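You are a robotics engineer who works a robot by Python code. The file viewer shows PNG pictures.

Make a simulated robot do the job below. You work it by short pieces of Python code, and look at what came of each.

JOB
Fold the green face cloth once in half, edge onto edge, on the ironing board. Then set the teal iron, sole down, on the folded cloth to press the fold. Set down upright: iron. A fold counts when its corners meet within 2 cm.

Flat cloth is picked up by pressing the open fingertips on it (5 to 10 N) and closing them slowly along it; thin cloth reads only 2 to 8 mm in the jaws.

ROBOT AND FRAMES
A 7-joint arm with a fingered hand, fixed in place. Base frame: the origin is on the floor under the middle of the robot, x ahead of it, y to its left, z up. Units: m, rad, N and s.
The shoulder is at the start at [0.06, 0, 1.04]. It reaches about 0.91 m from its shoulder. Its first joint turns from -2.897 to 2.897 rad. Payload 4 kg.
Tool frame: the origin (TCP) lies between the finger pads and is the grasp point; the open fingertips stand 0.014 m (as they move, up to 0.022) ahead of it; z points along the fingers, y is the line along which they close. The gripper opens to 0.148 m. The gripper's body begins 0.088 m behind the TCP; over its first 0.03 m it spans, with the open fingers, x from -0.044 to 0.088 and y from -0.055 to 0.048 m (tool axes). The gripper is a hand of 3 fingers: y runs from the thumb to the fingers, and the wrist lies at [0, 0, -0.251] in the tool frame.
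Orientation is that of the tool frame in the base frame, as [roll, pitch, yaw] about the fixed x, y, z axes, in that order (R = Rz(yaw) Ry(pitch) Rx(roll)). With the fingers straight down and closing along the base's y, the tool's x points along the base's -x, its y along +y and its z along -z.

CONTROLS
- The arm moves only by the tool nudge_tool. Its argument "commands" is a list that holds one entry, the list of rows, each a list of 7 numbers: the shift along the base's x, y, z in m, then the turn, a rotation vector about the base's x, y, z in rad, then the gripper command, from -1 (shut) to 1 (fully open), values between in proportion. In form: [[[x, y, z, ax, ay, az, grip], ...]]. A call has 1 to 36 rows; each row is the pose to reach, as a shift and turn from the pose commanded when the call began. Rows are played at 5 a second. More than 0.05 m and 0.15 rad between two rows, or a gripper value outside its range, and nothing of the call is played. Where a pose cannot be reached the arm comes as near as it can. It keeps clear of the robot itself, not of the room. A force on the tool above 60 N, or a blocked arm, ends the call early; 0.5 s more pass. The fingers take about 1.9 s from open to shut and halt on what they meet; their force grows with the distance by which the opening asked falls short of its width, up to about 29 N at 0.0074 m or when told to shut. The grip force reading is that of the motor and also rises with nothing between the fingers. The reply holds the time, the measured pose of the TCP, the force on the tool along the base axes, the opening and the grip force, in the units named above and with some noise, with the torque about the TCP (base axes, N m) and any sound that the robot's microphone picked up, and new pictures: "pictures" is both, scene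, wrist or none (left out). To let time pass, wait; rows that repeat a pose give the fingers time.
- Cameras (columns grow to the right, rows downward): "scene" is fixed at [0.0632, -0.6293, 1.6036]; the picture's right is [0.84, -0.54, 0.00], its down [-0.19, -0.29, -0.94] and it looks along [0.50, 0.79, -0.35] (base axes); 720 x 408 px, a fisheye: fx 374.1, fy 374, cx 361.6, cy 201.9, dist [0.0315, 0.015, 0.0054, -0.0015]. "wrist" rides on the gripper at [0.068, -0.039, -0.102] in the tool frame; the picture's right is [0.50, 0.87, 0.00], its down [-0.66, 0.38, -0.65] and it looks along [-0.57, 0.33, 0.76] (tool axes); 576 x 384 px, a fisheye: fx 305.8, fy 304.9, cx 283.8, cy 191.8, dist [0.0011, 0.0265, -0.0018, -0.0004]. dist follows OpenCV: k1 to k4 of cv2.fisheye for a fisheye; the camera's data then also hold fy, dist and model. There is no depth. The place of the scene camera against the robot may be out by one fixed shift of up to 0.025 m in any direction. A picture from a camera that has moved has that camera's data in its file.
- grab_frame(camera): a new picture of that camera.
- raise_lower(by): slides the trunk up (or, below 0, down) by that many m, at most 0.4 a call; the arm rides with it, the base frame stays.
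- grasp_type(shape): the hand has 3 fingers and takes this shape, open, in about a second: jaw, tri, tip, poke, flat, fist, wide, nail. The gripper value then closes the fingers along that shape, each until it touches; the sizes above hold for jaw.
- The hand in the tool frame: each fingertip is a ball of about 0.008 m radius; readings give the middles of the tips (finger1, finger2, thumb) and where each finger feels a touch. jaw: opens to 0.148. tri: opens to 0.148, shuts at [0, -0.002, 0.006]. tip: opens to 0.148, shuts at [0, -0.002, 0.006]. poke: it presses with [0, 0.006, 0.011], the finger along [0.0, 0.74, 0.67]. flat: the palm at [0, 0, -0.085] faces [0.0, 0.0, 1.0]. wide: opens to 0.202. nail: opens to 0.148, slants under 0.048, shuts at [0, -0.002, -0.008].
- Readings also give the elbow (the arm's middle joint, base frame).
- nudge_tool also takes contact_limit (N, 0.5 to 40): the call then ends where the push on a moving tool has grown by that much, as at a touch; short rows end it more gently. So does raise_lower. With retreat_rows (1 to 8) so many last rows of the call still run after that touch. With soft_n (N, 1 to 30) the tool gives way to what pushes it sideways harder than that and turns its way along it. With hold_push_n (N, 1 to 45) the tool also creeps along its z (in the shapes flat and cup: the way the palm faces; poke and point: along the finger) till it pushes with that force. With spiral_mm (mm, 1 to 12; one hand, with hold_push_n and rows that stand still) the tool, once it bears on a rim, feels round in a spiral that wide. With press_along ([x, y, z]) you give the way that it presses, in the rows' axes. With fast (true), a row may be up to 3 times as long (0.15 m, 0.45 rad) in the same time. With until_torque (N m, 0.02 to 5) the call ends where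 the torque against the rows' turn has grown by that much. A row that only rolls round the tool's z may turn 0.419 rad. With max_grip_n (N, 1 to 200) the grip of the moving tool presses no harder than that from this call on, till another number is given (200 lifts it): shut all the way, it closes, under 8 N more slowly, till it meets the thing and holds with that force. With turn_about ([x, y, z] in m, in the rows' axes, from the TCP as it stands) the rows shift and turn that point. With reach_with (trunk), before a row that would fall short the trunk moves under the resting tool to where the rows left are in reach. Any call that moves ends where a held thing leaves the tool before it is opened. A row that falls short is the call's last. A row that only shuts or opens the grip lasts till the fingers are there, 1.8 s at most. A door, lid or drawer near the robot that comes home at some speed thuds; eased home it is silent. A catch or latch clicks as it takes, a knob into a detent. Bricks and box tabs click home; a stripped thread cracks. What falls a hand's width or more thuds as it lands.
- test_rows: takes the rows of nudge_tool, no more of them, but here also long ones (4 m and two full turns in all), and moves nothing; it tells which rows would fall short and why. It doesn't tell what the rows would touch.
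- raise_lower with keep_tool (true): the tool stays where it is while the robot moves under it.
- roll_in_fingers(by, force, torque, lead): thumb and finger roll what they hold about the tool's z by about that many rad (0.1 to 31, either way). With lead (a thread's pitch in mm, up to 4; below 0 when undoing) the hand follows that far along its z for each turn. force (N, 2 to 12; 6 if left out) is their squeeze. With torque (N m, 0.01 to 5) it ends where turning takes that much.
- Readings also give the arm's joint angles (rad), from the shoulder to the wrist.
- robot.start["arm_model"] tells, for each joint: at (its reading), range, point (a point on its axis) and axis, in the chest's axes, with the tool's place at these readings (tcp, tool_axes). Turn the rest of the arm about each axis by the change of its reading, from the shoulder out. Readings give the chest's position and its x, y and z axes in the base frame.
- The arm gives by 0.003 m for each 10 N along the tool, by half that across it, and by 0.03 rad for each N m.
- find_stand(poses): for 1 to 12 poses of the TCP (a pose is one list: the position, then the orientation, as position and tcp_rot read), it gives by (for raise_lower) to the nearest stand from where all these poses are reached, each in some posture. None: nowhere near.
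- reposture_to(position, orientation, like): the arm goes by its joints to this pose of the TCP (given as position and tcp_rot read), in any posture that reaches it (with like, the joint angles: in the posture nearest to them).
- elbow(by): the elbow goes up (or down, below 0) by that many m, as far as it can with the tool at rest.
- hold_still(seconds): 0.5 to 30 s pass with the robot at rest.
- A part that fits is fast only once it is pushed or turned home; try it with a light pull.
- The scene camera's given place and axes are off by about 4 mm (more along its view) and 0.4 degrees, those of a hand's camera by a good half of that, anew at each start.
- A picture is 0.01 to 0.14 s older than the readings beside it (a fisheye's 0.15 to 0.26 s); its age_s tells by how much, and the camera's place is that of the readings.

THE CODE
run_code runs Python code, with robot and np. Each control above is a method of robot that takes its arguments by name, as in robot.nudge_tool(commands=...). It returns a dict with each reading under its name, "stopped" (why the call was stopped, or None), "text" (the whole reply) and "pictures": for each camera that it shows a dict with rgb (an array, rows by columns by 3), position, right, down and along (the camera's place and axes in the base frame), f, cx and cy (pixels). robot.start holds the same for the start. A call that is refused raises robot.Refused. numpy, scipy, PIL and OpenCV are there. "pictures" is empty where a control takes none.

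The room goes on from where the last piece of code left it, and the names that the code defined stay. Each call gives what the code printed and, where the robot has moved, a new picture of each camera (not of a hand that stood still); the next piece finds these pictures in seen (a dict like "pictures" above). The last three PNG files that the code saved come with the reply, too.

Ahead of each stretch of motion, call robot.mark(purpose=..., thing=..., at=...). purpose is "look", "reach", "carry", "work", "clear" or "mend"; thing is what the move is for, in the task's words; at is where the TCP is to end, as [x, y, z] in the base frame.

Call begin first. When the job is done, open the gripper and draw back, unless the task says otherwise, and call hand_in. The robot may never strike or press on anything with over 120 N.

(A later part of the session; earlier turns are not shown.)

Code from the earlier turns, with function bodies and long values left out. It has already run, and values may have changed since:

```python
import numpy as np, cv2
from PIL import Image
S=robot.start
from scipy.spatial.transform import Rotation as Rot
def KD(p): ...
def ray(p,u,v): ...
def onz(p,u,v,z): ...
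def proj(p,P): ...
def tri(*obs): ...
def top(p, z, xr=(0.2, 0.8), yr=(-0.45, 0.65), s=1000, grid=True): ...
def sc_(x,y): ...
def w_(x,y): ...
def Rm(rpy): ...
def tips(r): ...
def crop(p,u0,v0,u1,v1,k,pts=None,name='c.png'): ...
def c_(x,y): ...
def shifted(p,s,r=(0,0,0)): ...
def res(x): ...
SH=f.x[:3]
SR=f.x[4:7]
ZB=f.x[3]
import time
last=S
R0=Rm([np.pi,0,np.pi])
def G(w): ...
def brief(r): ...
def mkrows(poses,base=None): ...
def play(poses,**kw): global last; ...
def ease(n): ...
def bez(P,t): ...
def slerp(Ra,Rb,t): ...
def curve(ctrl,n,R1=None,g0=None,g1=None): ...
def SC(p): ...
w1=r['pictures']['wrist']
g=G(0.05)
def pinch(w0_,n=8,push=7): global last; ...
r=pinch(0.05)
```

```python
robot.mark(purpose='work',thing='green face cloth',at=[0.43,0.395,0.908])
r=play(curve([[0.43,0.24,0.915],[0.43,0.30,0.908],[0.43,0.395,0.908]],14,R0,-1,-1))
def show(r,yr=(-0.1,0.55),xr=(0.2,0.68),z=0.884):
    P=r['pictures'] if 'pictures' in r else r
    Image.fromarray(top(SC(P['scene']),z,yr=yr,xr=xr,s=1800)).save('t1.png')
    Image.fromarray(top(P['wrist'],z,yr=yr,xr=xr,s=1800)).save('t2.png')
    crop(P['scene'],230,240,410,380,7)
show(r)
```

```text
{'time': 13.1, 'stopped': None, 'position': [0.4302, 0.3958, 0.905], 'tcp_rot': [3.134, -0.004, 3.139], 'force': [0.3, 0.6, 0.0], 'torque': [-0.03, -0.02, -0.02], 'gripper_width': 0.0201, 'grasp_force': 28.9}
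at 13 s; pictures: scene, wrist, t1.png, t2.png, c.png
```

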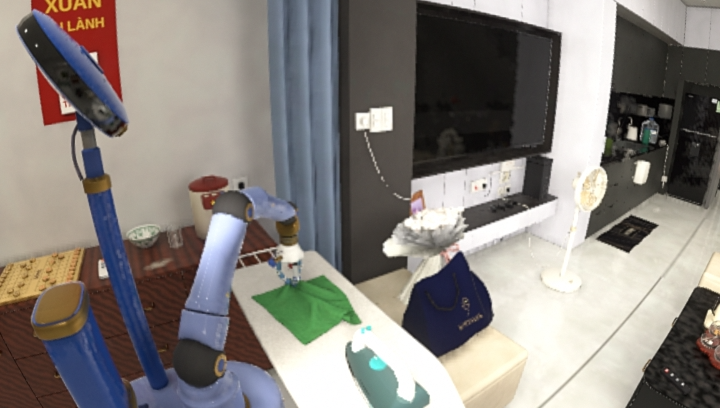

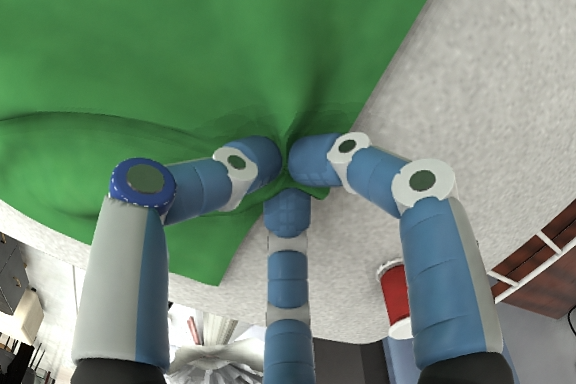

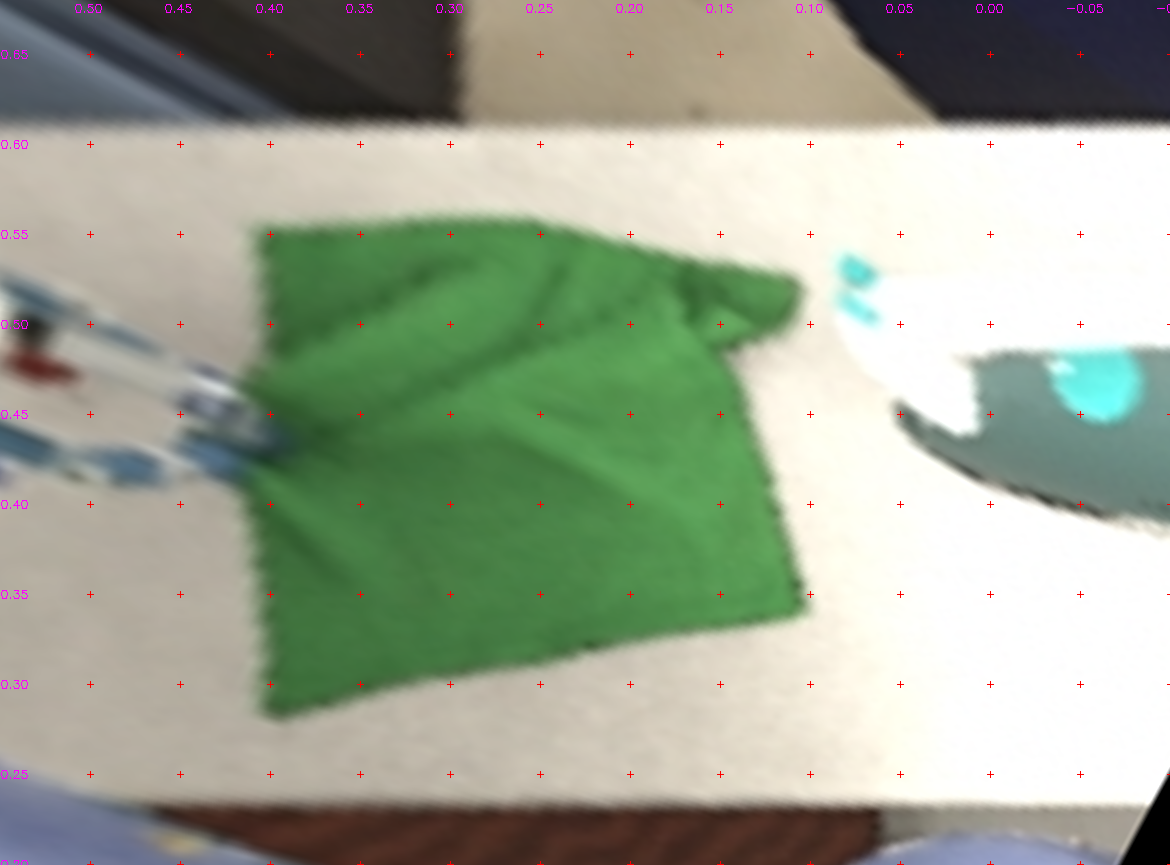

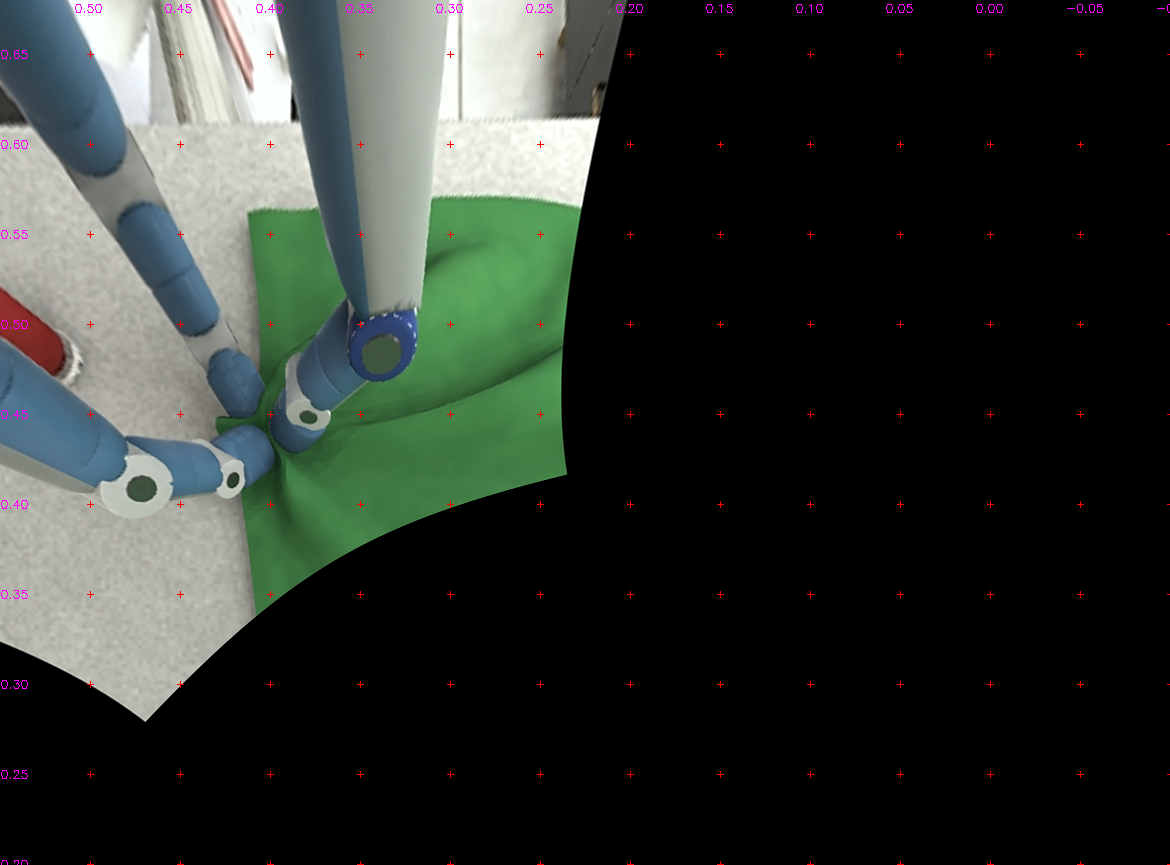

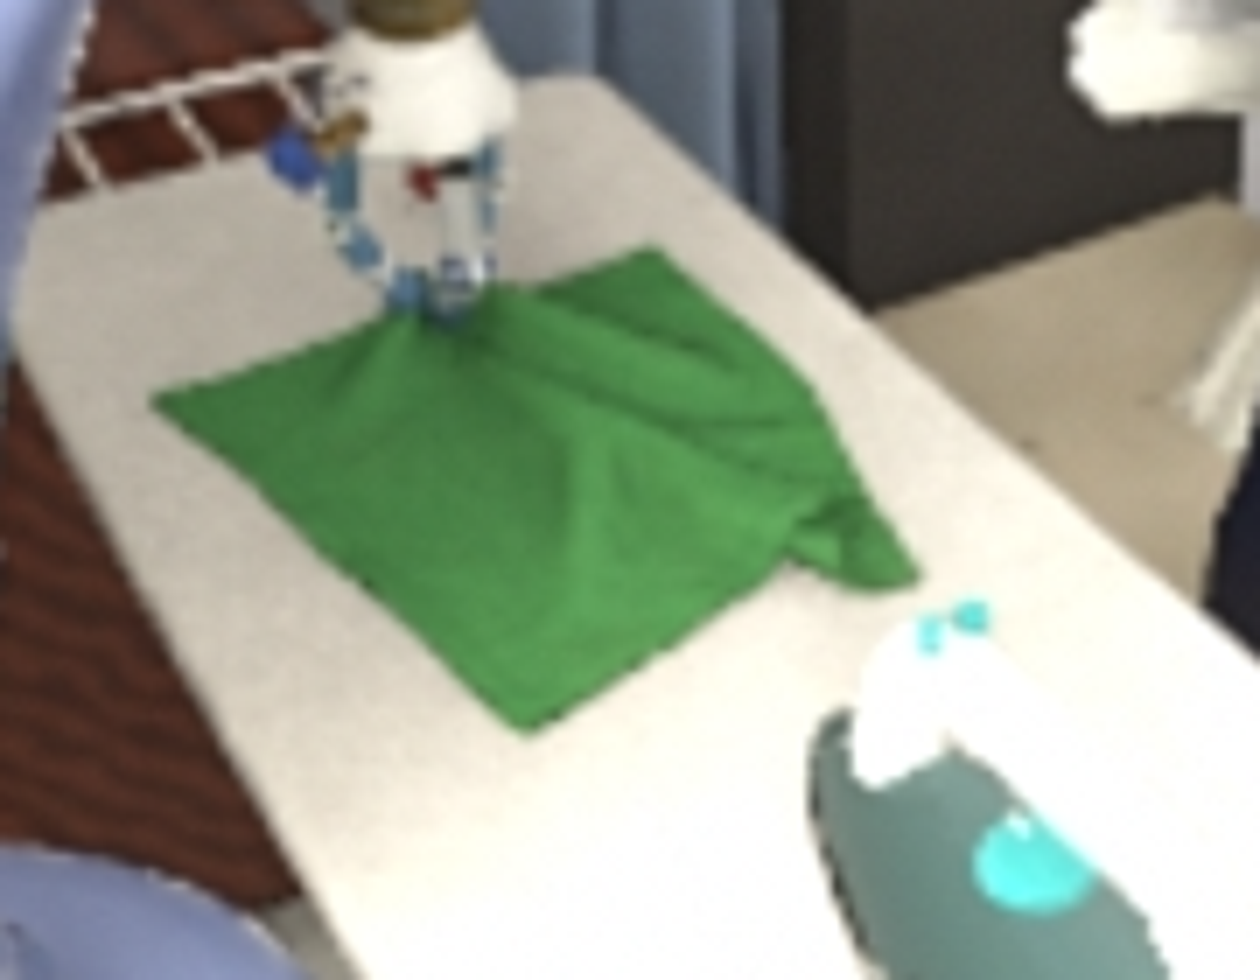

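```python
import shutil,importlib.util,os
print([ (c,shutil.which(c)) for c in('gcc','cc','g++','clang')],[(m,bool(importlib.util.find_spec(m))) for m in('numba','matplotlib')],os.cpu_count())
def avg(cam,n=8):
    ps=[robot.grab_frame(camera=cam)['pictures'][cam] for i in range(n)]
    p=dict(ps[-1]); p['rgb']=np.mean([q['rgb'].astype(float) for q in ps],0).round().astype(np.uint8); return p
sa=avg('scene',3)
crop(sa,300,280,375,345,16)
```

```text
[('gcc', None), ('cc', None), ('g++', None), ('clang', None)] [('numba', False), ('matplotlib', False)] 2
at 13 s; pictures: c.png
```

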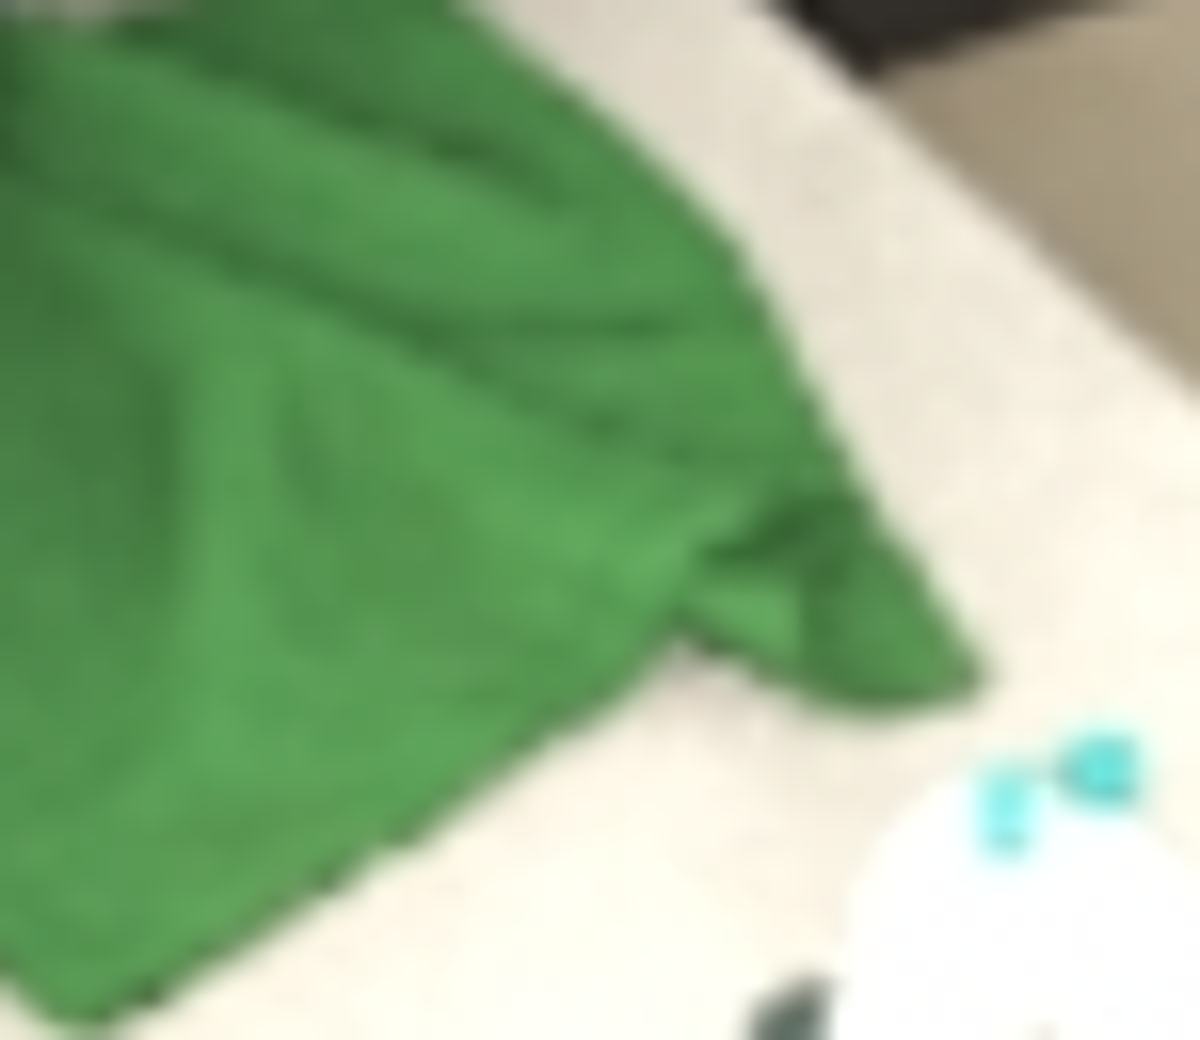

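```python
import scipy.sparse as sp
from scipy.spatial import cKDTree
class Cloth:
    def __init__(s,n=19,L=0.305,lb=0.013,mu=0.6,muc=0.5,shear=0.3):
        s.n=n;s.L=L;h=L/(n-1);s.h=h;s.mu=mu;s.muc=muc
        I,J=np.meshgrid(range(n),range(n),indexing='ij'); s.U=np.stack([I.ravel()*h,J.ravel()*h],1)
        s.X=np.c_[s.U,np.zeros(n*n)];s.V=np.zeros_like(s.X);N=n*n
        F=[]
        for i in range(n-1):
            for j in range(n-1):
                a,b,c,d=i*n+j,(i+1)*n+j,(i+1)*n+j+1,i*n+j+1
                F+=[(a,b,c),(a,c,d)] if (i+j)%2 else [(a,b,d),(b,c,d)]
        s.F=np.array(F);E={}
        for f in F:
            for k in range(3): E.setdefault(tuple(sorted((f[k],f[(k+1)%3]))),[]).append(f[(k+2)%3])
        s.E=np.array(list(E));s.l0=np.linalg.norm(s.X[s.E[:,0]]-s.X[s.E[:,1]],axis=1)
        s.k=np.where(s.l0>1.1*h,shear,1.)*8e5
        m=len(s.E);s.D=sp.csr_matrix((np.r_[np.ones(m),-np.ones(m)],(np.r_[range(m),range(m)],np.r_[s.E[:,0],s.E[:,1]])),shape=(m,N));s.DT=s.D.T.tocsr()
        # bending: second differences (plate energy)
        d2=sp.diags([1,-2,1],[0,1,2],shape=(n-2,n));d1=sp.diags([-1,1],[0,1],shape=(n-1,n));Id=sp.eye(n)
        A=sp.vstack([sp.kron(d2,Id),sp.kron(Id,d2),np.sqrt(2)*sp.kron(d1,d1)])/h**2
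        s.Q=(9.81*lb**3*(A.T@A)).tocsr();s.dt=5e-4;s.th=0.003;s.hold=None;s.pairs=None
    def find(s):
        C=s.X[s.F].mean(1);CU=s.U[s.F].mean(1)
        M=cKDTree(s.X).sparse_distance_matrix(cKDTree(C),s.h*0.85,output_type='ndarray')
        i,j=M['i'],M['j'];ok=np.linalg.norm(s.U[i]-CU[j],axis=1)>1.6*s.h;i,j=i[ok],j[ok]
        if len(i)==0: s.pairs=None;return
        f=s.F[j];a,b,c=s.X[f[:,0]],s.X[f[:,1]],s.X[f[:,2]];e1=b-a;e2=c-a;nn=np.cross(e1,e2);A2=(nn*nn).sum(1);p=s.X[i]-a
        u=(np.cross(p,e2)*nn).sum(1)/A2;v=(np.cross(e1,p)*nn).sum(1)/A2;nn/=np.sqrt(A2)[:,None];d=(p*nn).sum(1)
        ok=(u>-.05)&(v>-.05)&(u+v<1.05)&(abs(d)<2.5*s.th)
        if not ok.any(): s.pairs=None;return
        i,f,u,v,nn,d=i[ok],f[ok],u[ok],v[ok],nn[ok],d[ok];m=len(i);r=np.arange(m)
        W=sp.csr_matrix((np.r_[np.ones(m),-(1-u-v),-u,-v],(np.r_[r,r,r,r],np.r_[i,f[:,0],f[:,1],f[:,2]])),shape=(m,len(s.X)))
        s.pairs=(W,W.T.tocsr(),nn*np.sign(d)[:,None])
    def grab(s,uv,rad=0.013):
        idx=np.where(np.linalg.norm(s.U-np.array(uv),axis=1)<rad)[0];s.hold=idx;s.p=s.X[idx].mean(0);s.off=s.X[idx]-s.p
    def run(s,path,T):
        ns=int(T/s.dt);dt=s.dt
        for it in range(ns):
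            if it%8==0:s.find()
            d=s.D@s.X;l=np.sqrt((d*d).sum(1));d/=l[:,None];dv=((s.D@s.V)*d).sum(1)
            a=-(s.DT@(d*(s.k*(l-s.l0)+100*dv)[:,None]))-s.Q@(s.X+0.003*s.V)-3*s.V;a[:,2]-=9.81
            if s.pairs is not None:
                W,WT,nn=s.pairs;g=s.th-((W@s.X)*nn).sum(1);rv=W@s.V;vn=(rv*nn).sum(1)
                fn=np.where(g>0,np.maximum(1e5*g-100*vn,0),0);vt=rv-vn[:,None]*nn;sv=np.sqrt((vt*vt).sum(1))+1e-9
                a+=WT@(nn*fn[:,None]-vt*np.minimum(s.muc*fn/sv,400)[:,None])
            s.V+=a*dt
            jn=np.maximum(-(s.X[:,2]/dt+s.V[:,2]),0);s.V[:,2]+=jn
            sv=np.hypot(s.V[:,0],s.V[:,1])+1e-12;s.V[:,:2]*=np.maximum(1-s.mu*jn/sv,0)[:,None]
            if s.hold is not None and path is not None:
                s.p=path((it+1)/ns);s.V[s.hold]=(s.p+s.off-s.X[s.hold])/dt
            s.X+=s.V*dt
    def move(s,ctrl,T):
        P=[s.p.copy()]+list(ctrl);ts=np.linspace(0,1,201);B=np.array([bez(P,0.5-0.5*np.cos(np.pi*t)) for t in ts])
        def path(t):
            x=t*200;i=min(int(x),199);return B[i]+(B[i+1]-B[i])*(x-i)
        s.run(path,T)
    def free(s,T=0.5): s.hold=None;s.run(None,T)
    def cor(s): n=s.n;return s.X[[0,n-1,n*(n-1),n*n-1]]  # NR,NL,FR,FL
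    def img(s,sz=330,c=(0.15,0.15),k=700):
        im=np.full((sz,sz,3),230,np.uint8);T=s.X[s.F];nn=np.cross(T[:,1]-T[:,0],T[:,2]-T[:,0]);nn/=np.linalg.norm(nn,axis=1)[:,None]
        for f in np.argsort(T[:,:,2].mean(1)):
            q=nn[f]*np.sign(nn[f,2]);sh=0.35+0.65*max(q@np.array([.4,.4,.82]),0);col=np.array([60,200,70] if nn[f,2]>0 else [230,170,60])*sh
            cv2.fillConvexPoly(im,np.stack([sz/2-(T[f,:,1]-c[1])*k,sz/2-(T[f,:,0]-c[0])*k],1).round().astype(np.int32),col.tolist())
        for p in s.cor(): cv2.circle(im,(int(sz/2-(p[1]-c[1])*k),int(sz/2-(p[0]-c[0])*k)),3,(255,0,0),-1)
        return im
def sheet(rows,name='sim.png'):
    w=max(len(r) for r in rows);Image.fromarray(np.vstack([np.hstack(r+[np.zeros_like(r[0])]*(w-len(r))) for r in rows])).save(name)
t0=time.time();rows=[];L=0.305
for H in (0.08,0.2):
    c=Cloth();c.grab((L-0.017,L/2));ims=[]
    c.move([[L-0.04,L/2,H],[0.06,L/2,H],[0.017,L/2,0.015]],2.5);ims.append(c.img());c.free();ims.append(c.img());print(c.cor().round(3).tolist())
    c=Cloth();c.grab((L-0.017,0.017))
    c.move([[L-0.04,0.017,H],[0.06,0.017,H],[0.017,0.017,0.015]],2.5);c.free();ims.append(c.img());print(c.cor().round(3).tolist())
    c.grab((L-0.017,L-0.017));p=c.p.copy();q=c.cor()[1]+[0.017,-0.017,0.015]
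    c.move([p+[0,0,H*0.6],q+[0,0,H*0.6],q],2);c.free();ims.append(c.img());print(c.cor().round(3).tolist())
    rows.append(ims)
sheet(rows);print(time.time()-t0)
```

```text
[[-0.0, -0.0, 0.0], [-0.0, 0.305, 0.0], [0.084, 0.085, 0.006], [0.084, 0.22, 0.006]]
[[-0.013, 0.001, 0.0], [0.005, 0.306, 0.0], [0.038, 0.008, 0.006], [0.226, 0.199, 0.0]]
[[-0.013, 0.001, 0.0], [0.005, 0.306, 0.0], [-0.013, 0.002, 0.003], [0.005, 0.306, 0.003]]
[[0.003, -0.001, 0.0], [0.003, 0.306, 0.0], [0.154, 0.157, 0.011], [0.154, 0.148, 0.011]]
[[-0.015, 0.0, 0.0], [0.025, 0.304, 0.0], [0.005, 0.016, 0.003], [0.271, 0.15, 0.0]]
[[-0.015, 0.0, 0.0], [0.024, 0.303, 0.0], [-0.031, 0.008, 0.0], [0.035, 0.306, 0.002]]
38.909138441085815
at 13 s; pictures: sim.png
```

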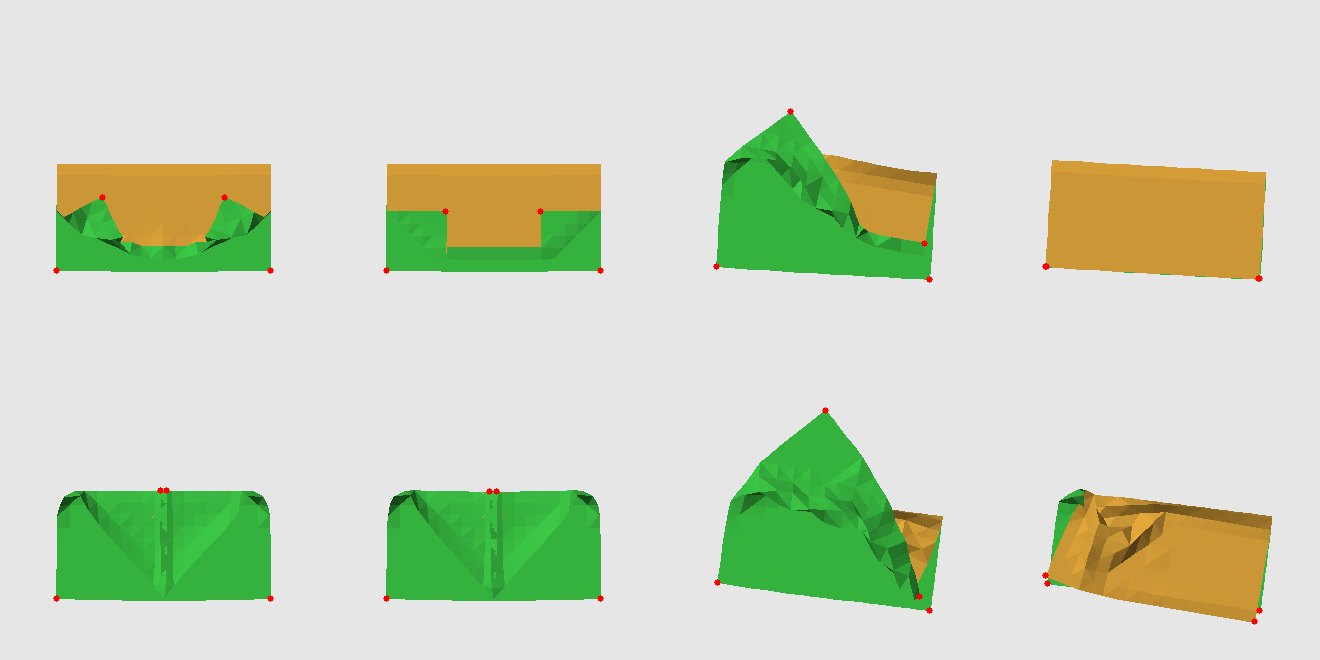

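```python
def RY(deg): return Rot.from_euler('z',deg,degrees=True).as_matrix()@R0
robot.mark(purpose='clear',thing='green face cloth',at=[0.438,0.418,0.8975])
ps=[([0.43,0.397,0.900],R0,-1),([0.43,0.397,0.897],R0,-1)]
for t in (0.15,0.35,0.55,0.75,0.9,1.0):
    ps.append(([0.43+0.008*t,0.397+0.021*t,0.897+0.0005*t],R0,G(0.05*t)))
r=play(ps,pictures='none')
robot.mark(purpose='reach',thing='green face cloth',at=[0.51,0.135,0.96])
ps=curve([[0.438,0.418,1.0],[0.46,0.30,1.0],[0.51,0.135,0.99],[0.51,0.135,0.96]],18,RY(-87),G(0.05),G(0.04))
# keep the turn for after the tips are clear
n=len(ps); tt=np.clip((np.arange(1,n+1)-3)/(n-3),0,1); tt=0.6*tt+0.4*(0.5-0.5*np.cos(np.pi*tt))
ps=[(p,RY(-87*t),g) for (p,_,g),t in zip(ps,tt)]
print(robot.test_rows(commands=[mkrows(ps)])['text'])
r=play(ps); show(r,yr=(-0.3,0.5))
Image.fromarray(r['pictures']['wrist']['rgb']).resize((1440,960),Image.LANCZOS).save('c.png')
```

```text
{'time': 15.1, 'stopped': None, 'position': [0.437, 0.4173, 0.8967], 'tcp_rot': [-3.136, -0.003, 3.141], 'force': [0.6, -0.2, 0.7], 'torque': [-0.01, 0.01, -0.03], 'gripper_width': 0.0598, 'grasp_force': 10.4}
every row is in reach
fingertips at the last pose, as now bent (base frame): [[0.527, 0.169, 0.954], [0.531, 0.103, 0.955], [0.472, 0.133, 0.954]]
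{'time': 19.2, 'stopped': None, 'position': [0.5111, 0.1364, 0.9606], 'tcp_rot': [3.139, 0.004, 1.622], 'force': [1.2, 0.5, -0.3], 'torque': [0.01, 0.03, 0.01], 'gripper_width': 0.0413, 'grasp_force': 0.1}
at 19 s; pictures: scene, wrist, t1.png, t2.png, c.png
```

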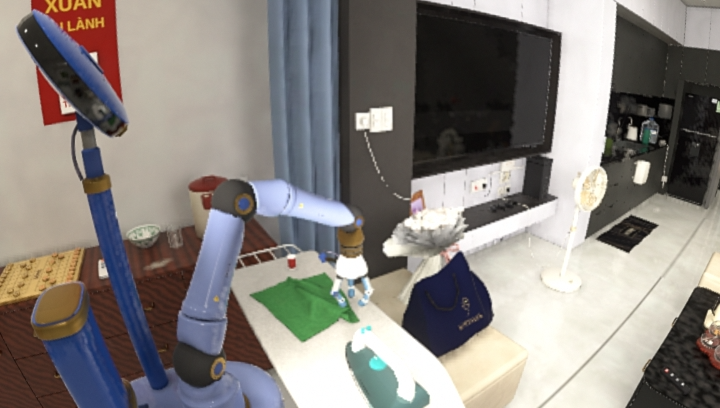

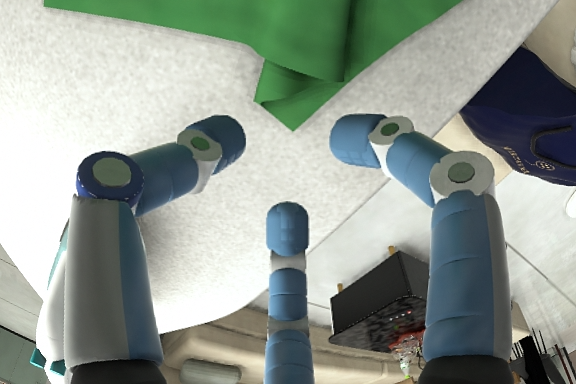

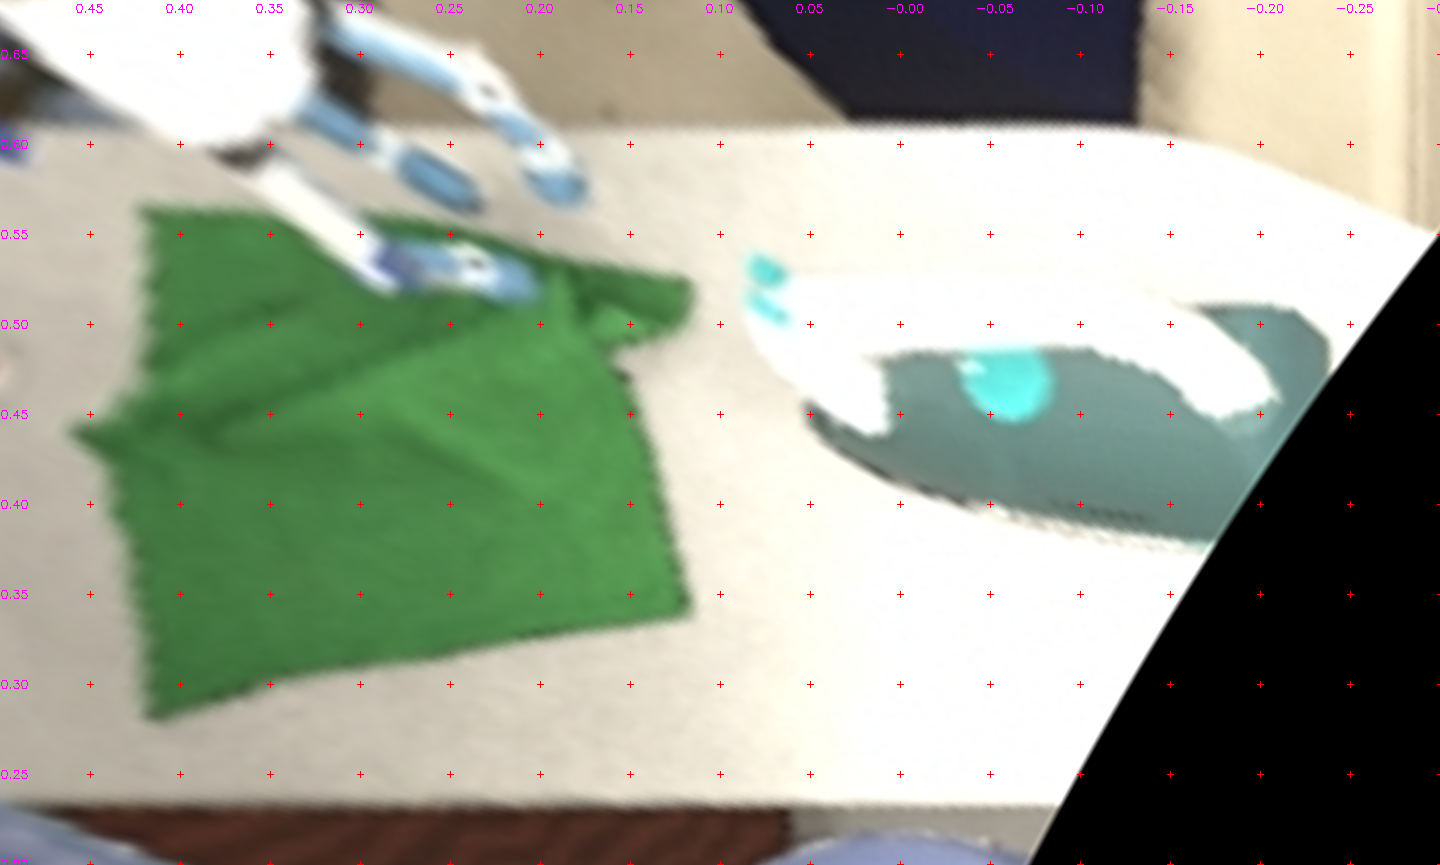

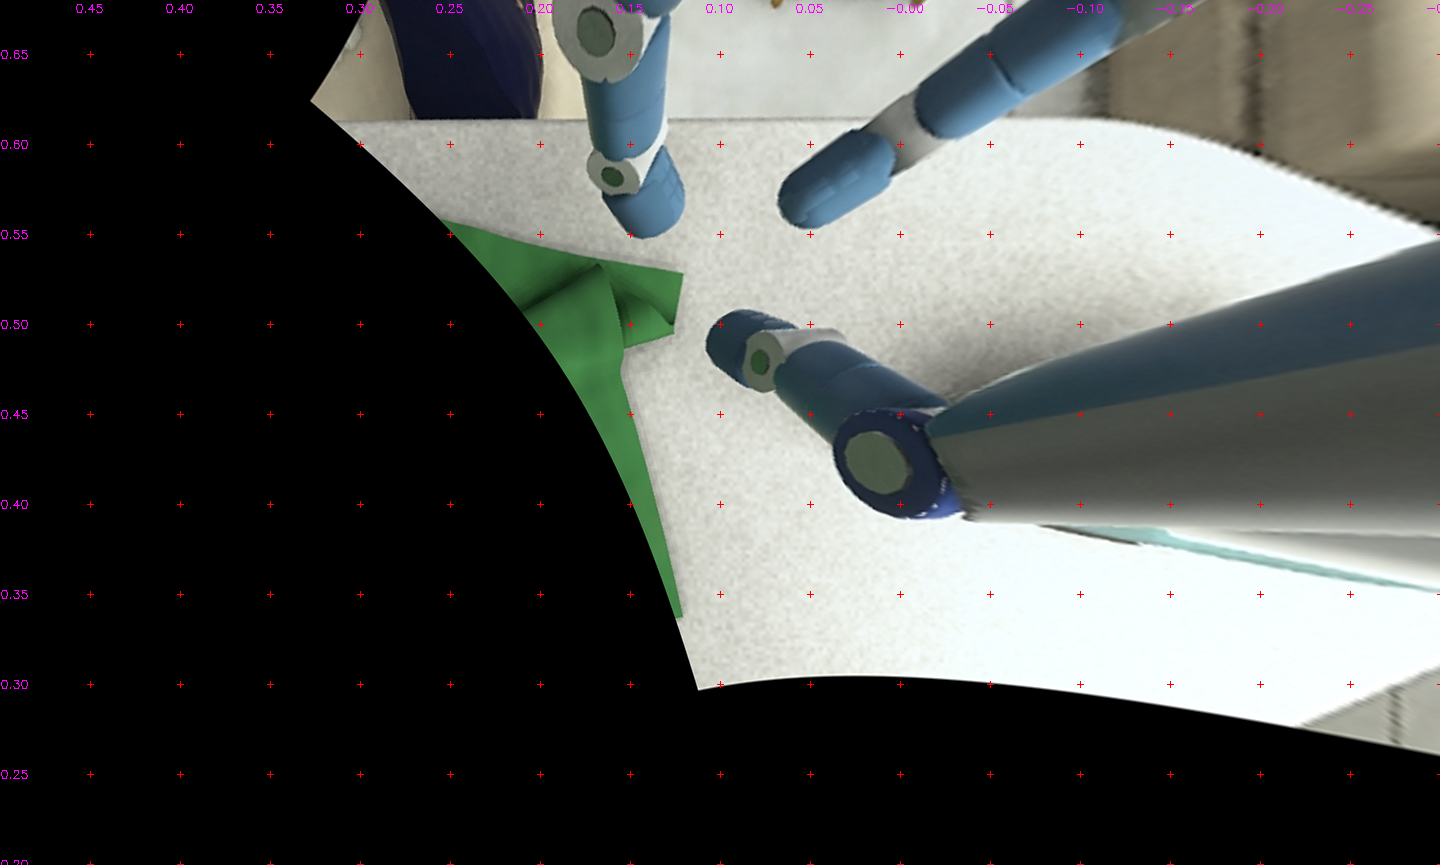

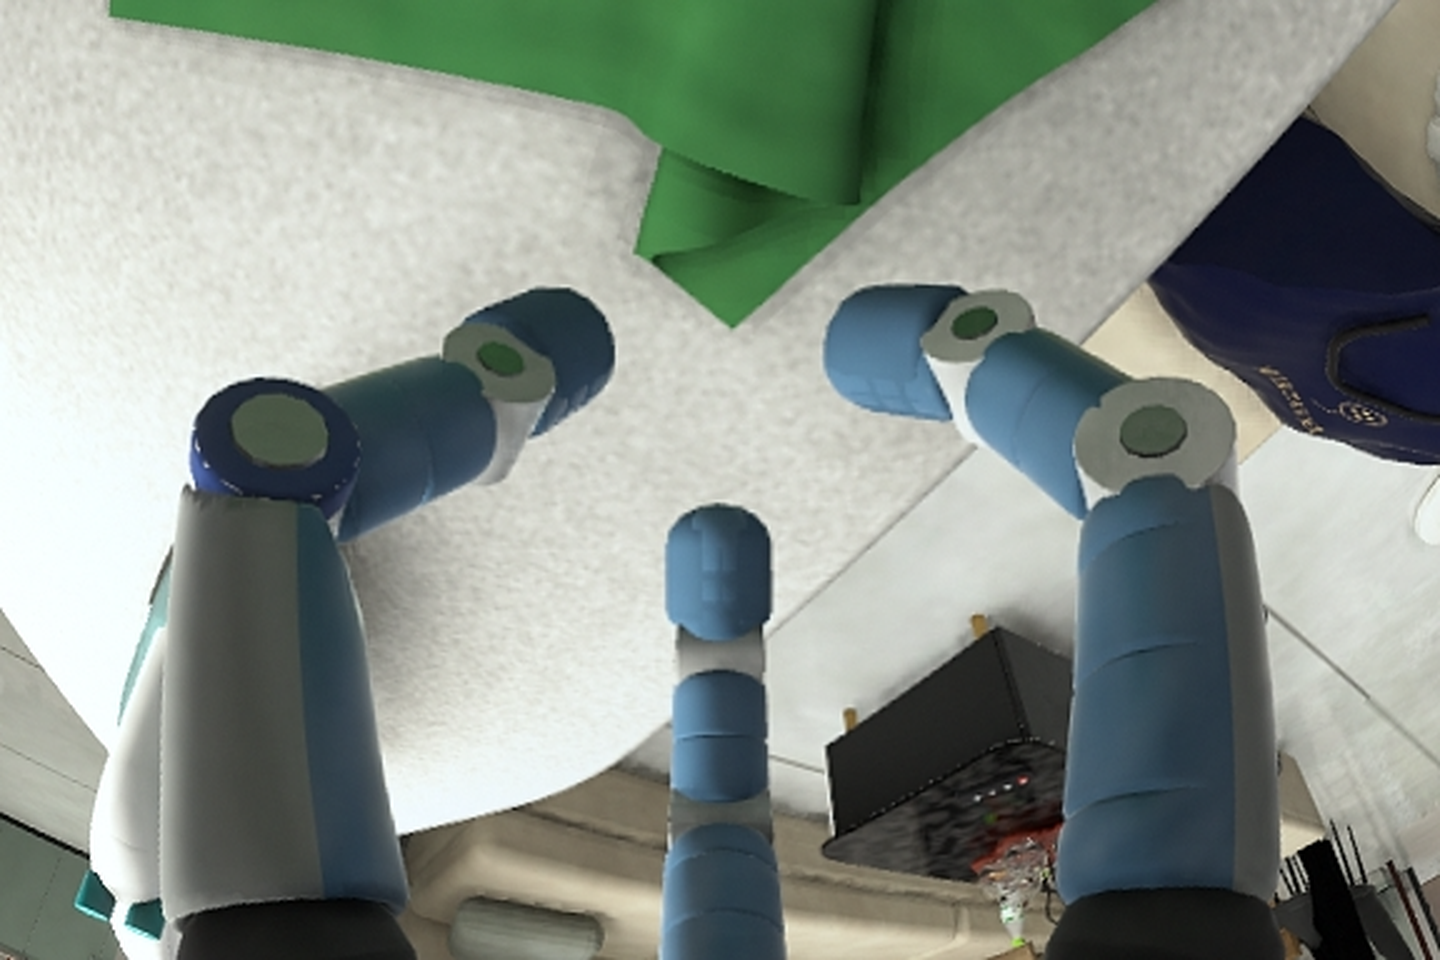

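```python
T=tips(last); off=T[0]-np.array(last['position']); print(T,off)
c0=np.array([0.522,0.134])-off[:2]; print(c0)
g=G(0.04); R=RY(-87)
robot.mark(purpose='reach',thing='green face cloth',at=[*map(float,c0),0.897])
r=play(curve([[*c0,0.945],[*c0,0.908]],5,R,g,g),pictures='none')
r=play([([*c0,z],R,g) for z in (0.903,0.899,0.896,0.893)],contact_limit=3)
print(r['text'])
Image.fromarray(r['pictures']['wrist']['rgb']).resize((1152,768),Image.LANCZOS).save('c.png')
```

```text
[[0.52418302 0.16078032 0.95524234]
 [0.5269194  0.11325767 0.95523351]
 [0.48317116 0.13464077 0.95372868]] [ 0.01308302  0.02438032 -0.00535766]
[0.50891698 0.10961968]
{'time': 20.6, 'stopped': None, 'position': [0.5079, 0.107, 0.9065], 'tcp_rot': [3.141, 0.004, 1.622], 'force': [-0.8, -0.8, -0.2], 'torque': [0.03, 0.02, 0.01], 'gripper_width': 0.0413, 'grasp_force': 0.1}
{'time': 22.3, 'stopped': "stopped in row 4: the force on the tool changed by as much as was asked; the commanded pose now lies on the row's line, as far along as the tool got", 'position': [0.5093, 0.1106, 0.8964], 'tcp_rot': [-3.141, -0.01, 1.624], 'force': [0.6, 0.4, 2.2], 'torque': [0.01, -0.02, 0.0], 'gripper_width': 0.0405, 'grasp_force': 0.1}
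time: 22.3
position: [0.5093, 0.1106, 0.8964]
tcp_rot: [-3.141, -0.01, 1.624]
force: [0.6, 0.4, 2.2]
torque: [0.01, -0.02, 0.0]
gripper_width: 0.0405
grasp_force: 0.1
shape: jaw
fingertips: [[0.0244, 0.014, 0.0062], [-0.0239, 0.0146, 0.0055], [-0.0003, -0.028, 0.0068]]
joint angles: [-0.572, 0.513, -0.435, 1.773, 0.278, 0.913, -0.037]
elbow: [0.232, 0.0929, 1.3169]
joints allow a turn about the tool's z of: [3.665, -4.014]
trunk travel left (down, up): [-0.475, 0.115]
chest position: [0.0006, 0.0007, 1.0399]
chest axes: [[1.0, 0.0, 0.0001], [0.0, 1.0, -0.0001], [-0.0001, 0.0001, 1.0]]
stopped in row 4: the force on the tool changed by as much as was asked; the commanded pose now lies on the row's line, as far along as the tool got
at 22 s; pictures: scene, wrist, c.png
```

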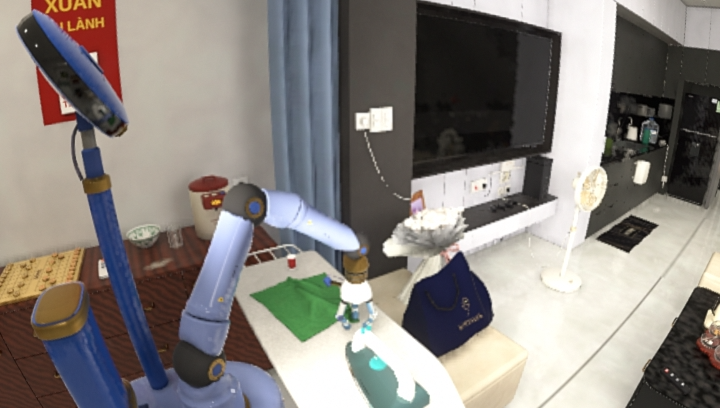

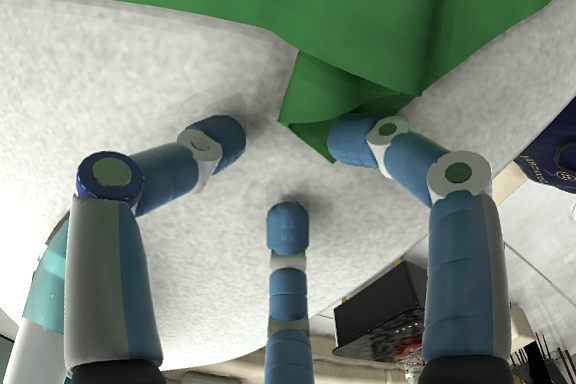

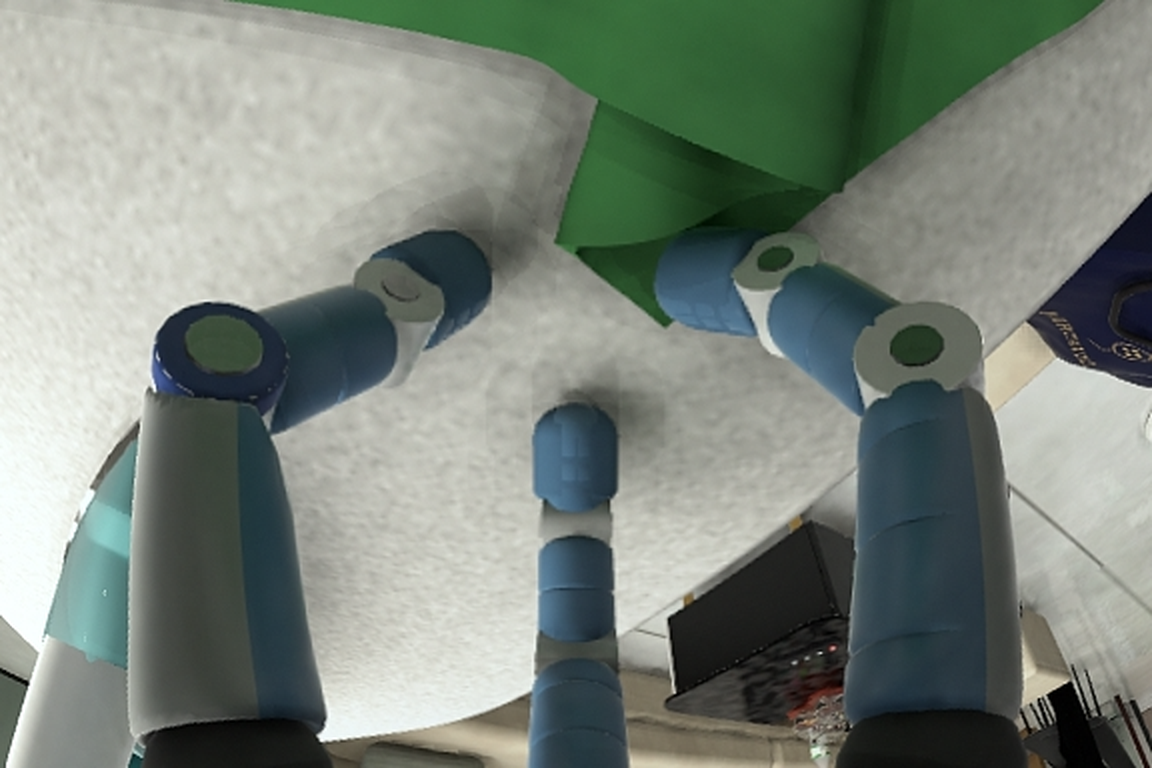

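```python
robot.mark(purpose='work',thing='green face cloth',at=[0.589,0.125,0.896])
rows=[[0,0,0,0,0,0,g]]+[[0.08*t,0.014*t,0,0,0,0,g] for t in ease(10)]
last=robot.nudge_tool(commands=[rows],hold_push_n=4,pictures='both'); brief(last); r=last
show(r,yr=(-0.1,0.5))
Image.fromarray(r['pictures']['wrist']['rgb']).resize((1152,768),Image.LANCZOS).save('c.png')
```

```text
{'time': 24.9, 'stopped': None, 'position': [0.5886, 0.1252, 0.8959], 'tcp_rot': [-3.139, -0.01, 1.624], 'force': [-2.8, 1.1, 4.4], 'torque': [0.09, 0.01, 0.07], 'gripper_width': 0.0402, 'grasp_force': 0.0}
at 25 s; pictures: scene, wrist, t1.png, t2.png, c.png
```

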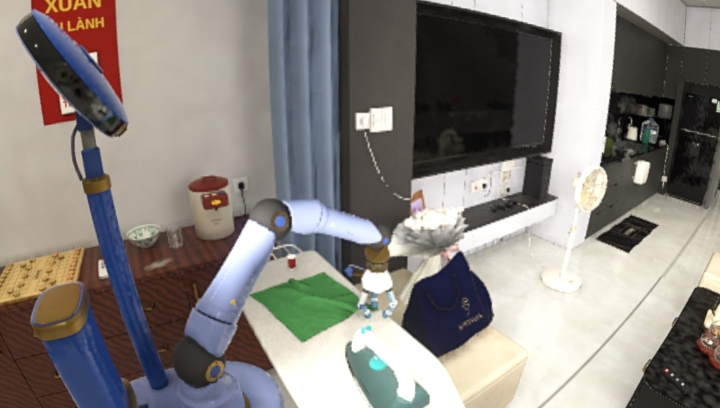

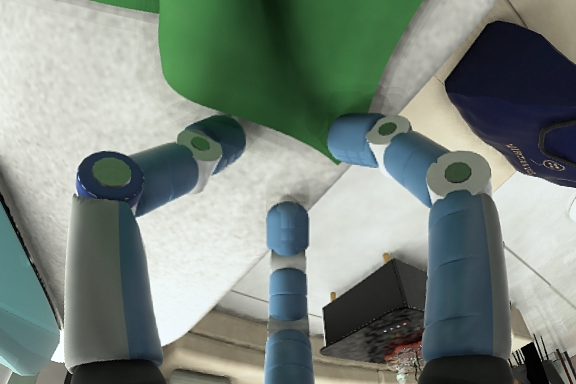

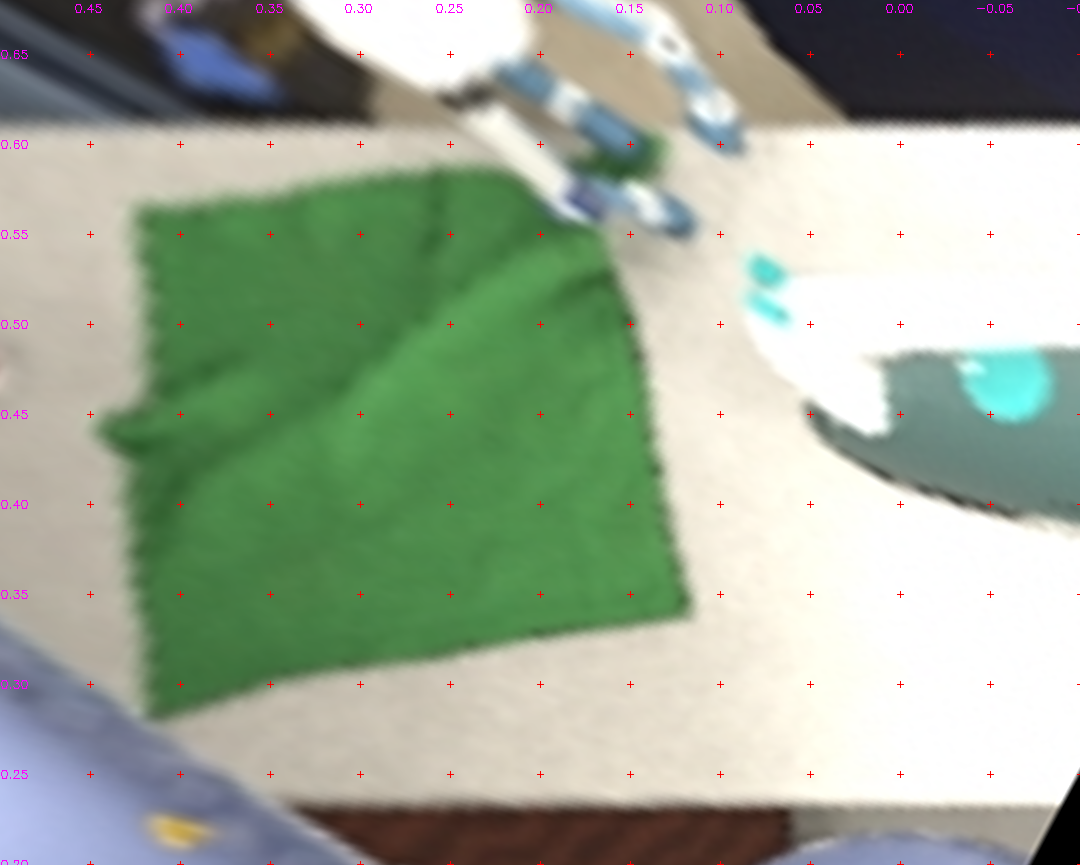

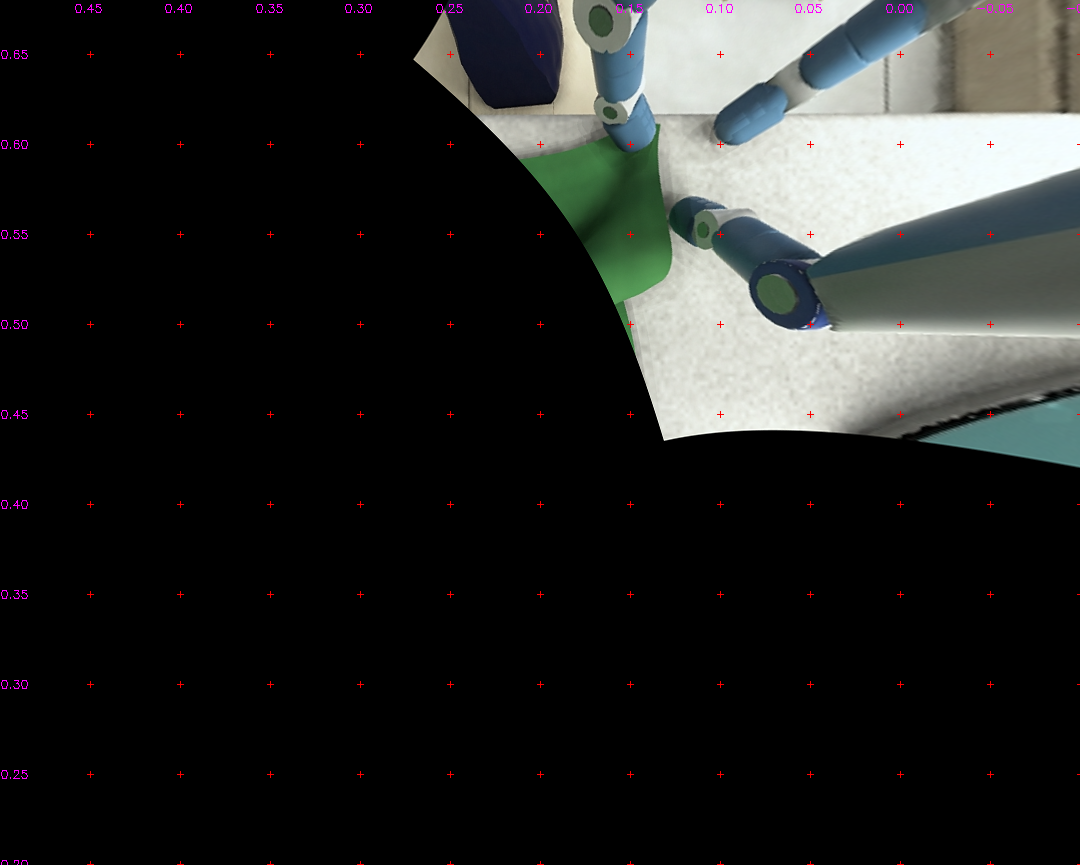

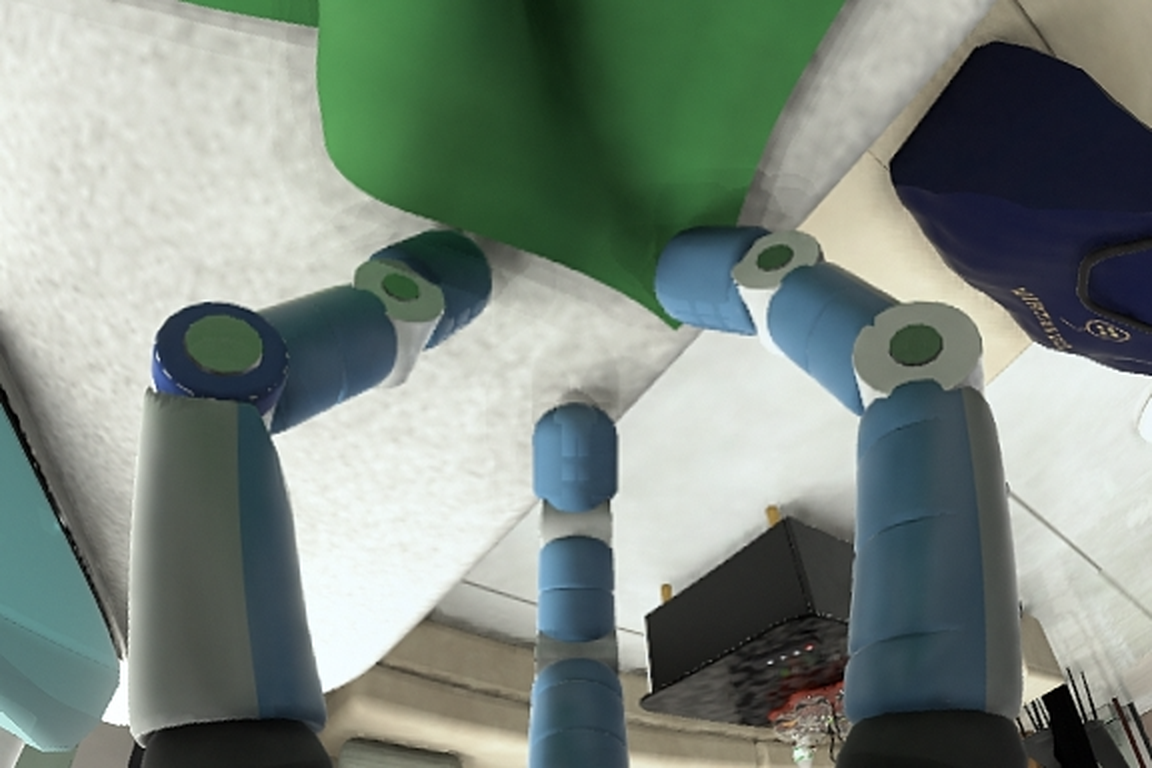

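```python
robot.mark(purpose='reach',thing='green face cloth',at=[0.58,0.158,0.897])
p0=np.array(last['position'])
ps=curve([p0+[0,0,0.035],[0.58,0.158,0.94],[0.58,0.158,0.922]],7,RY(-68),g,g)
r=play(ps); show(r,yr=(0.0,0.3),xr=(0.4,0.68))
def wtop(p,z,xr,yr,s=4000,name='t2.png',pts=None):
    im=top(p,z,xr=xr,yr=yr,s=s)
    if pts is not None:
        for q in pts: cv2.circle(im,(int((yr[1]-q[1])*s),int((xr[1]-q[0])*s)),int(0.008*s),(255,255,0),1)
    Image.fromarray(im).save(name)
wtop(r['pictures']['wrist'],0.883,(0.48,0.65),(0.08,0.28),pts=tips(r))
Image.fromarray(r['pictures']['wrist']['rgb']).resize((1152,768),Image.LANCZOS).save('c.png')
```

```text
{'time': 26.7, 'stopped': None, 'position': [0.5799, 0.1581, 0.9204], 'tcp_rot': [-3.139, 0.004, 1.954], 'force': [0.0, 0.9, -0.2], 'torque': [0.03, -0.04, -0.02], 'gripper_width': 0.0408, 'grasp_force': 0.0}
at 27 s; pictures: scene, wrist, t1.png, t2.png, c.png
```

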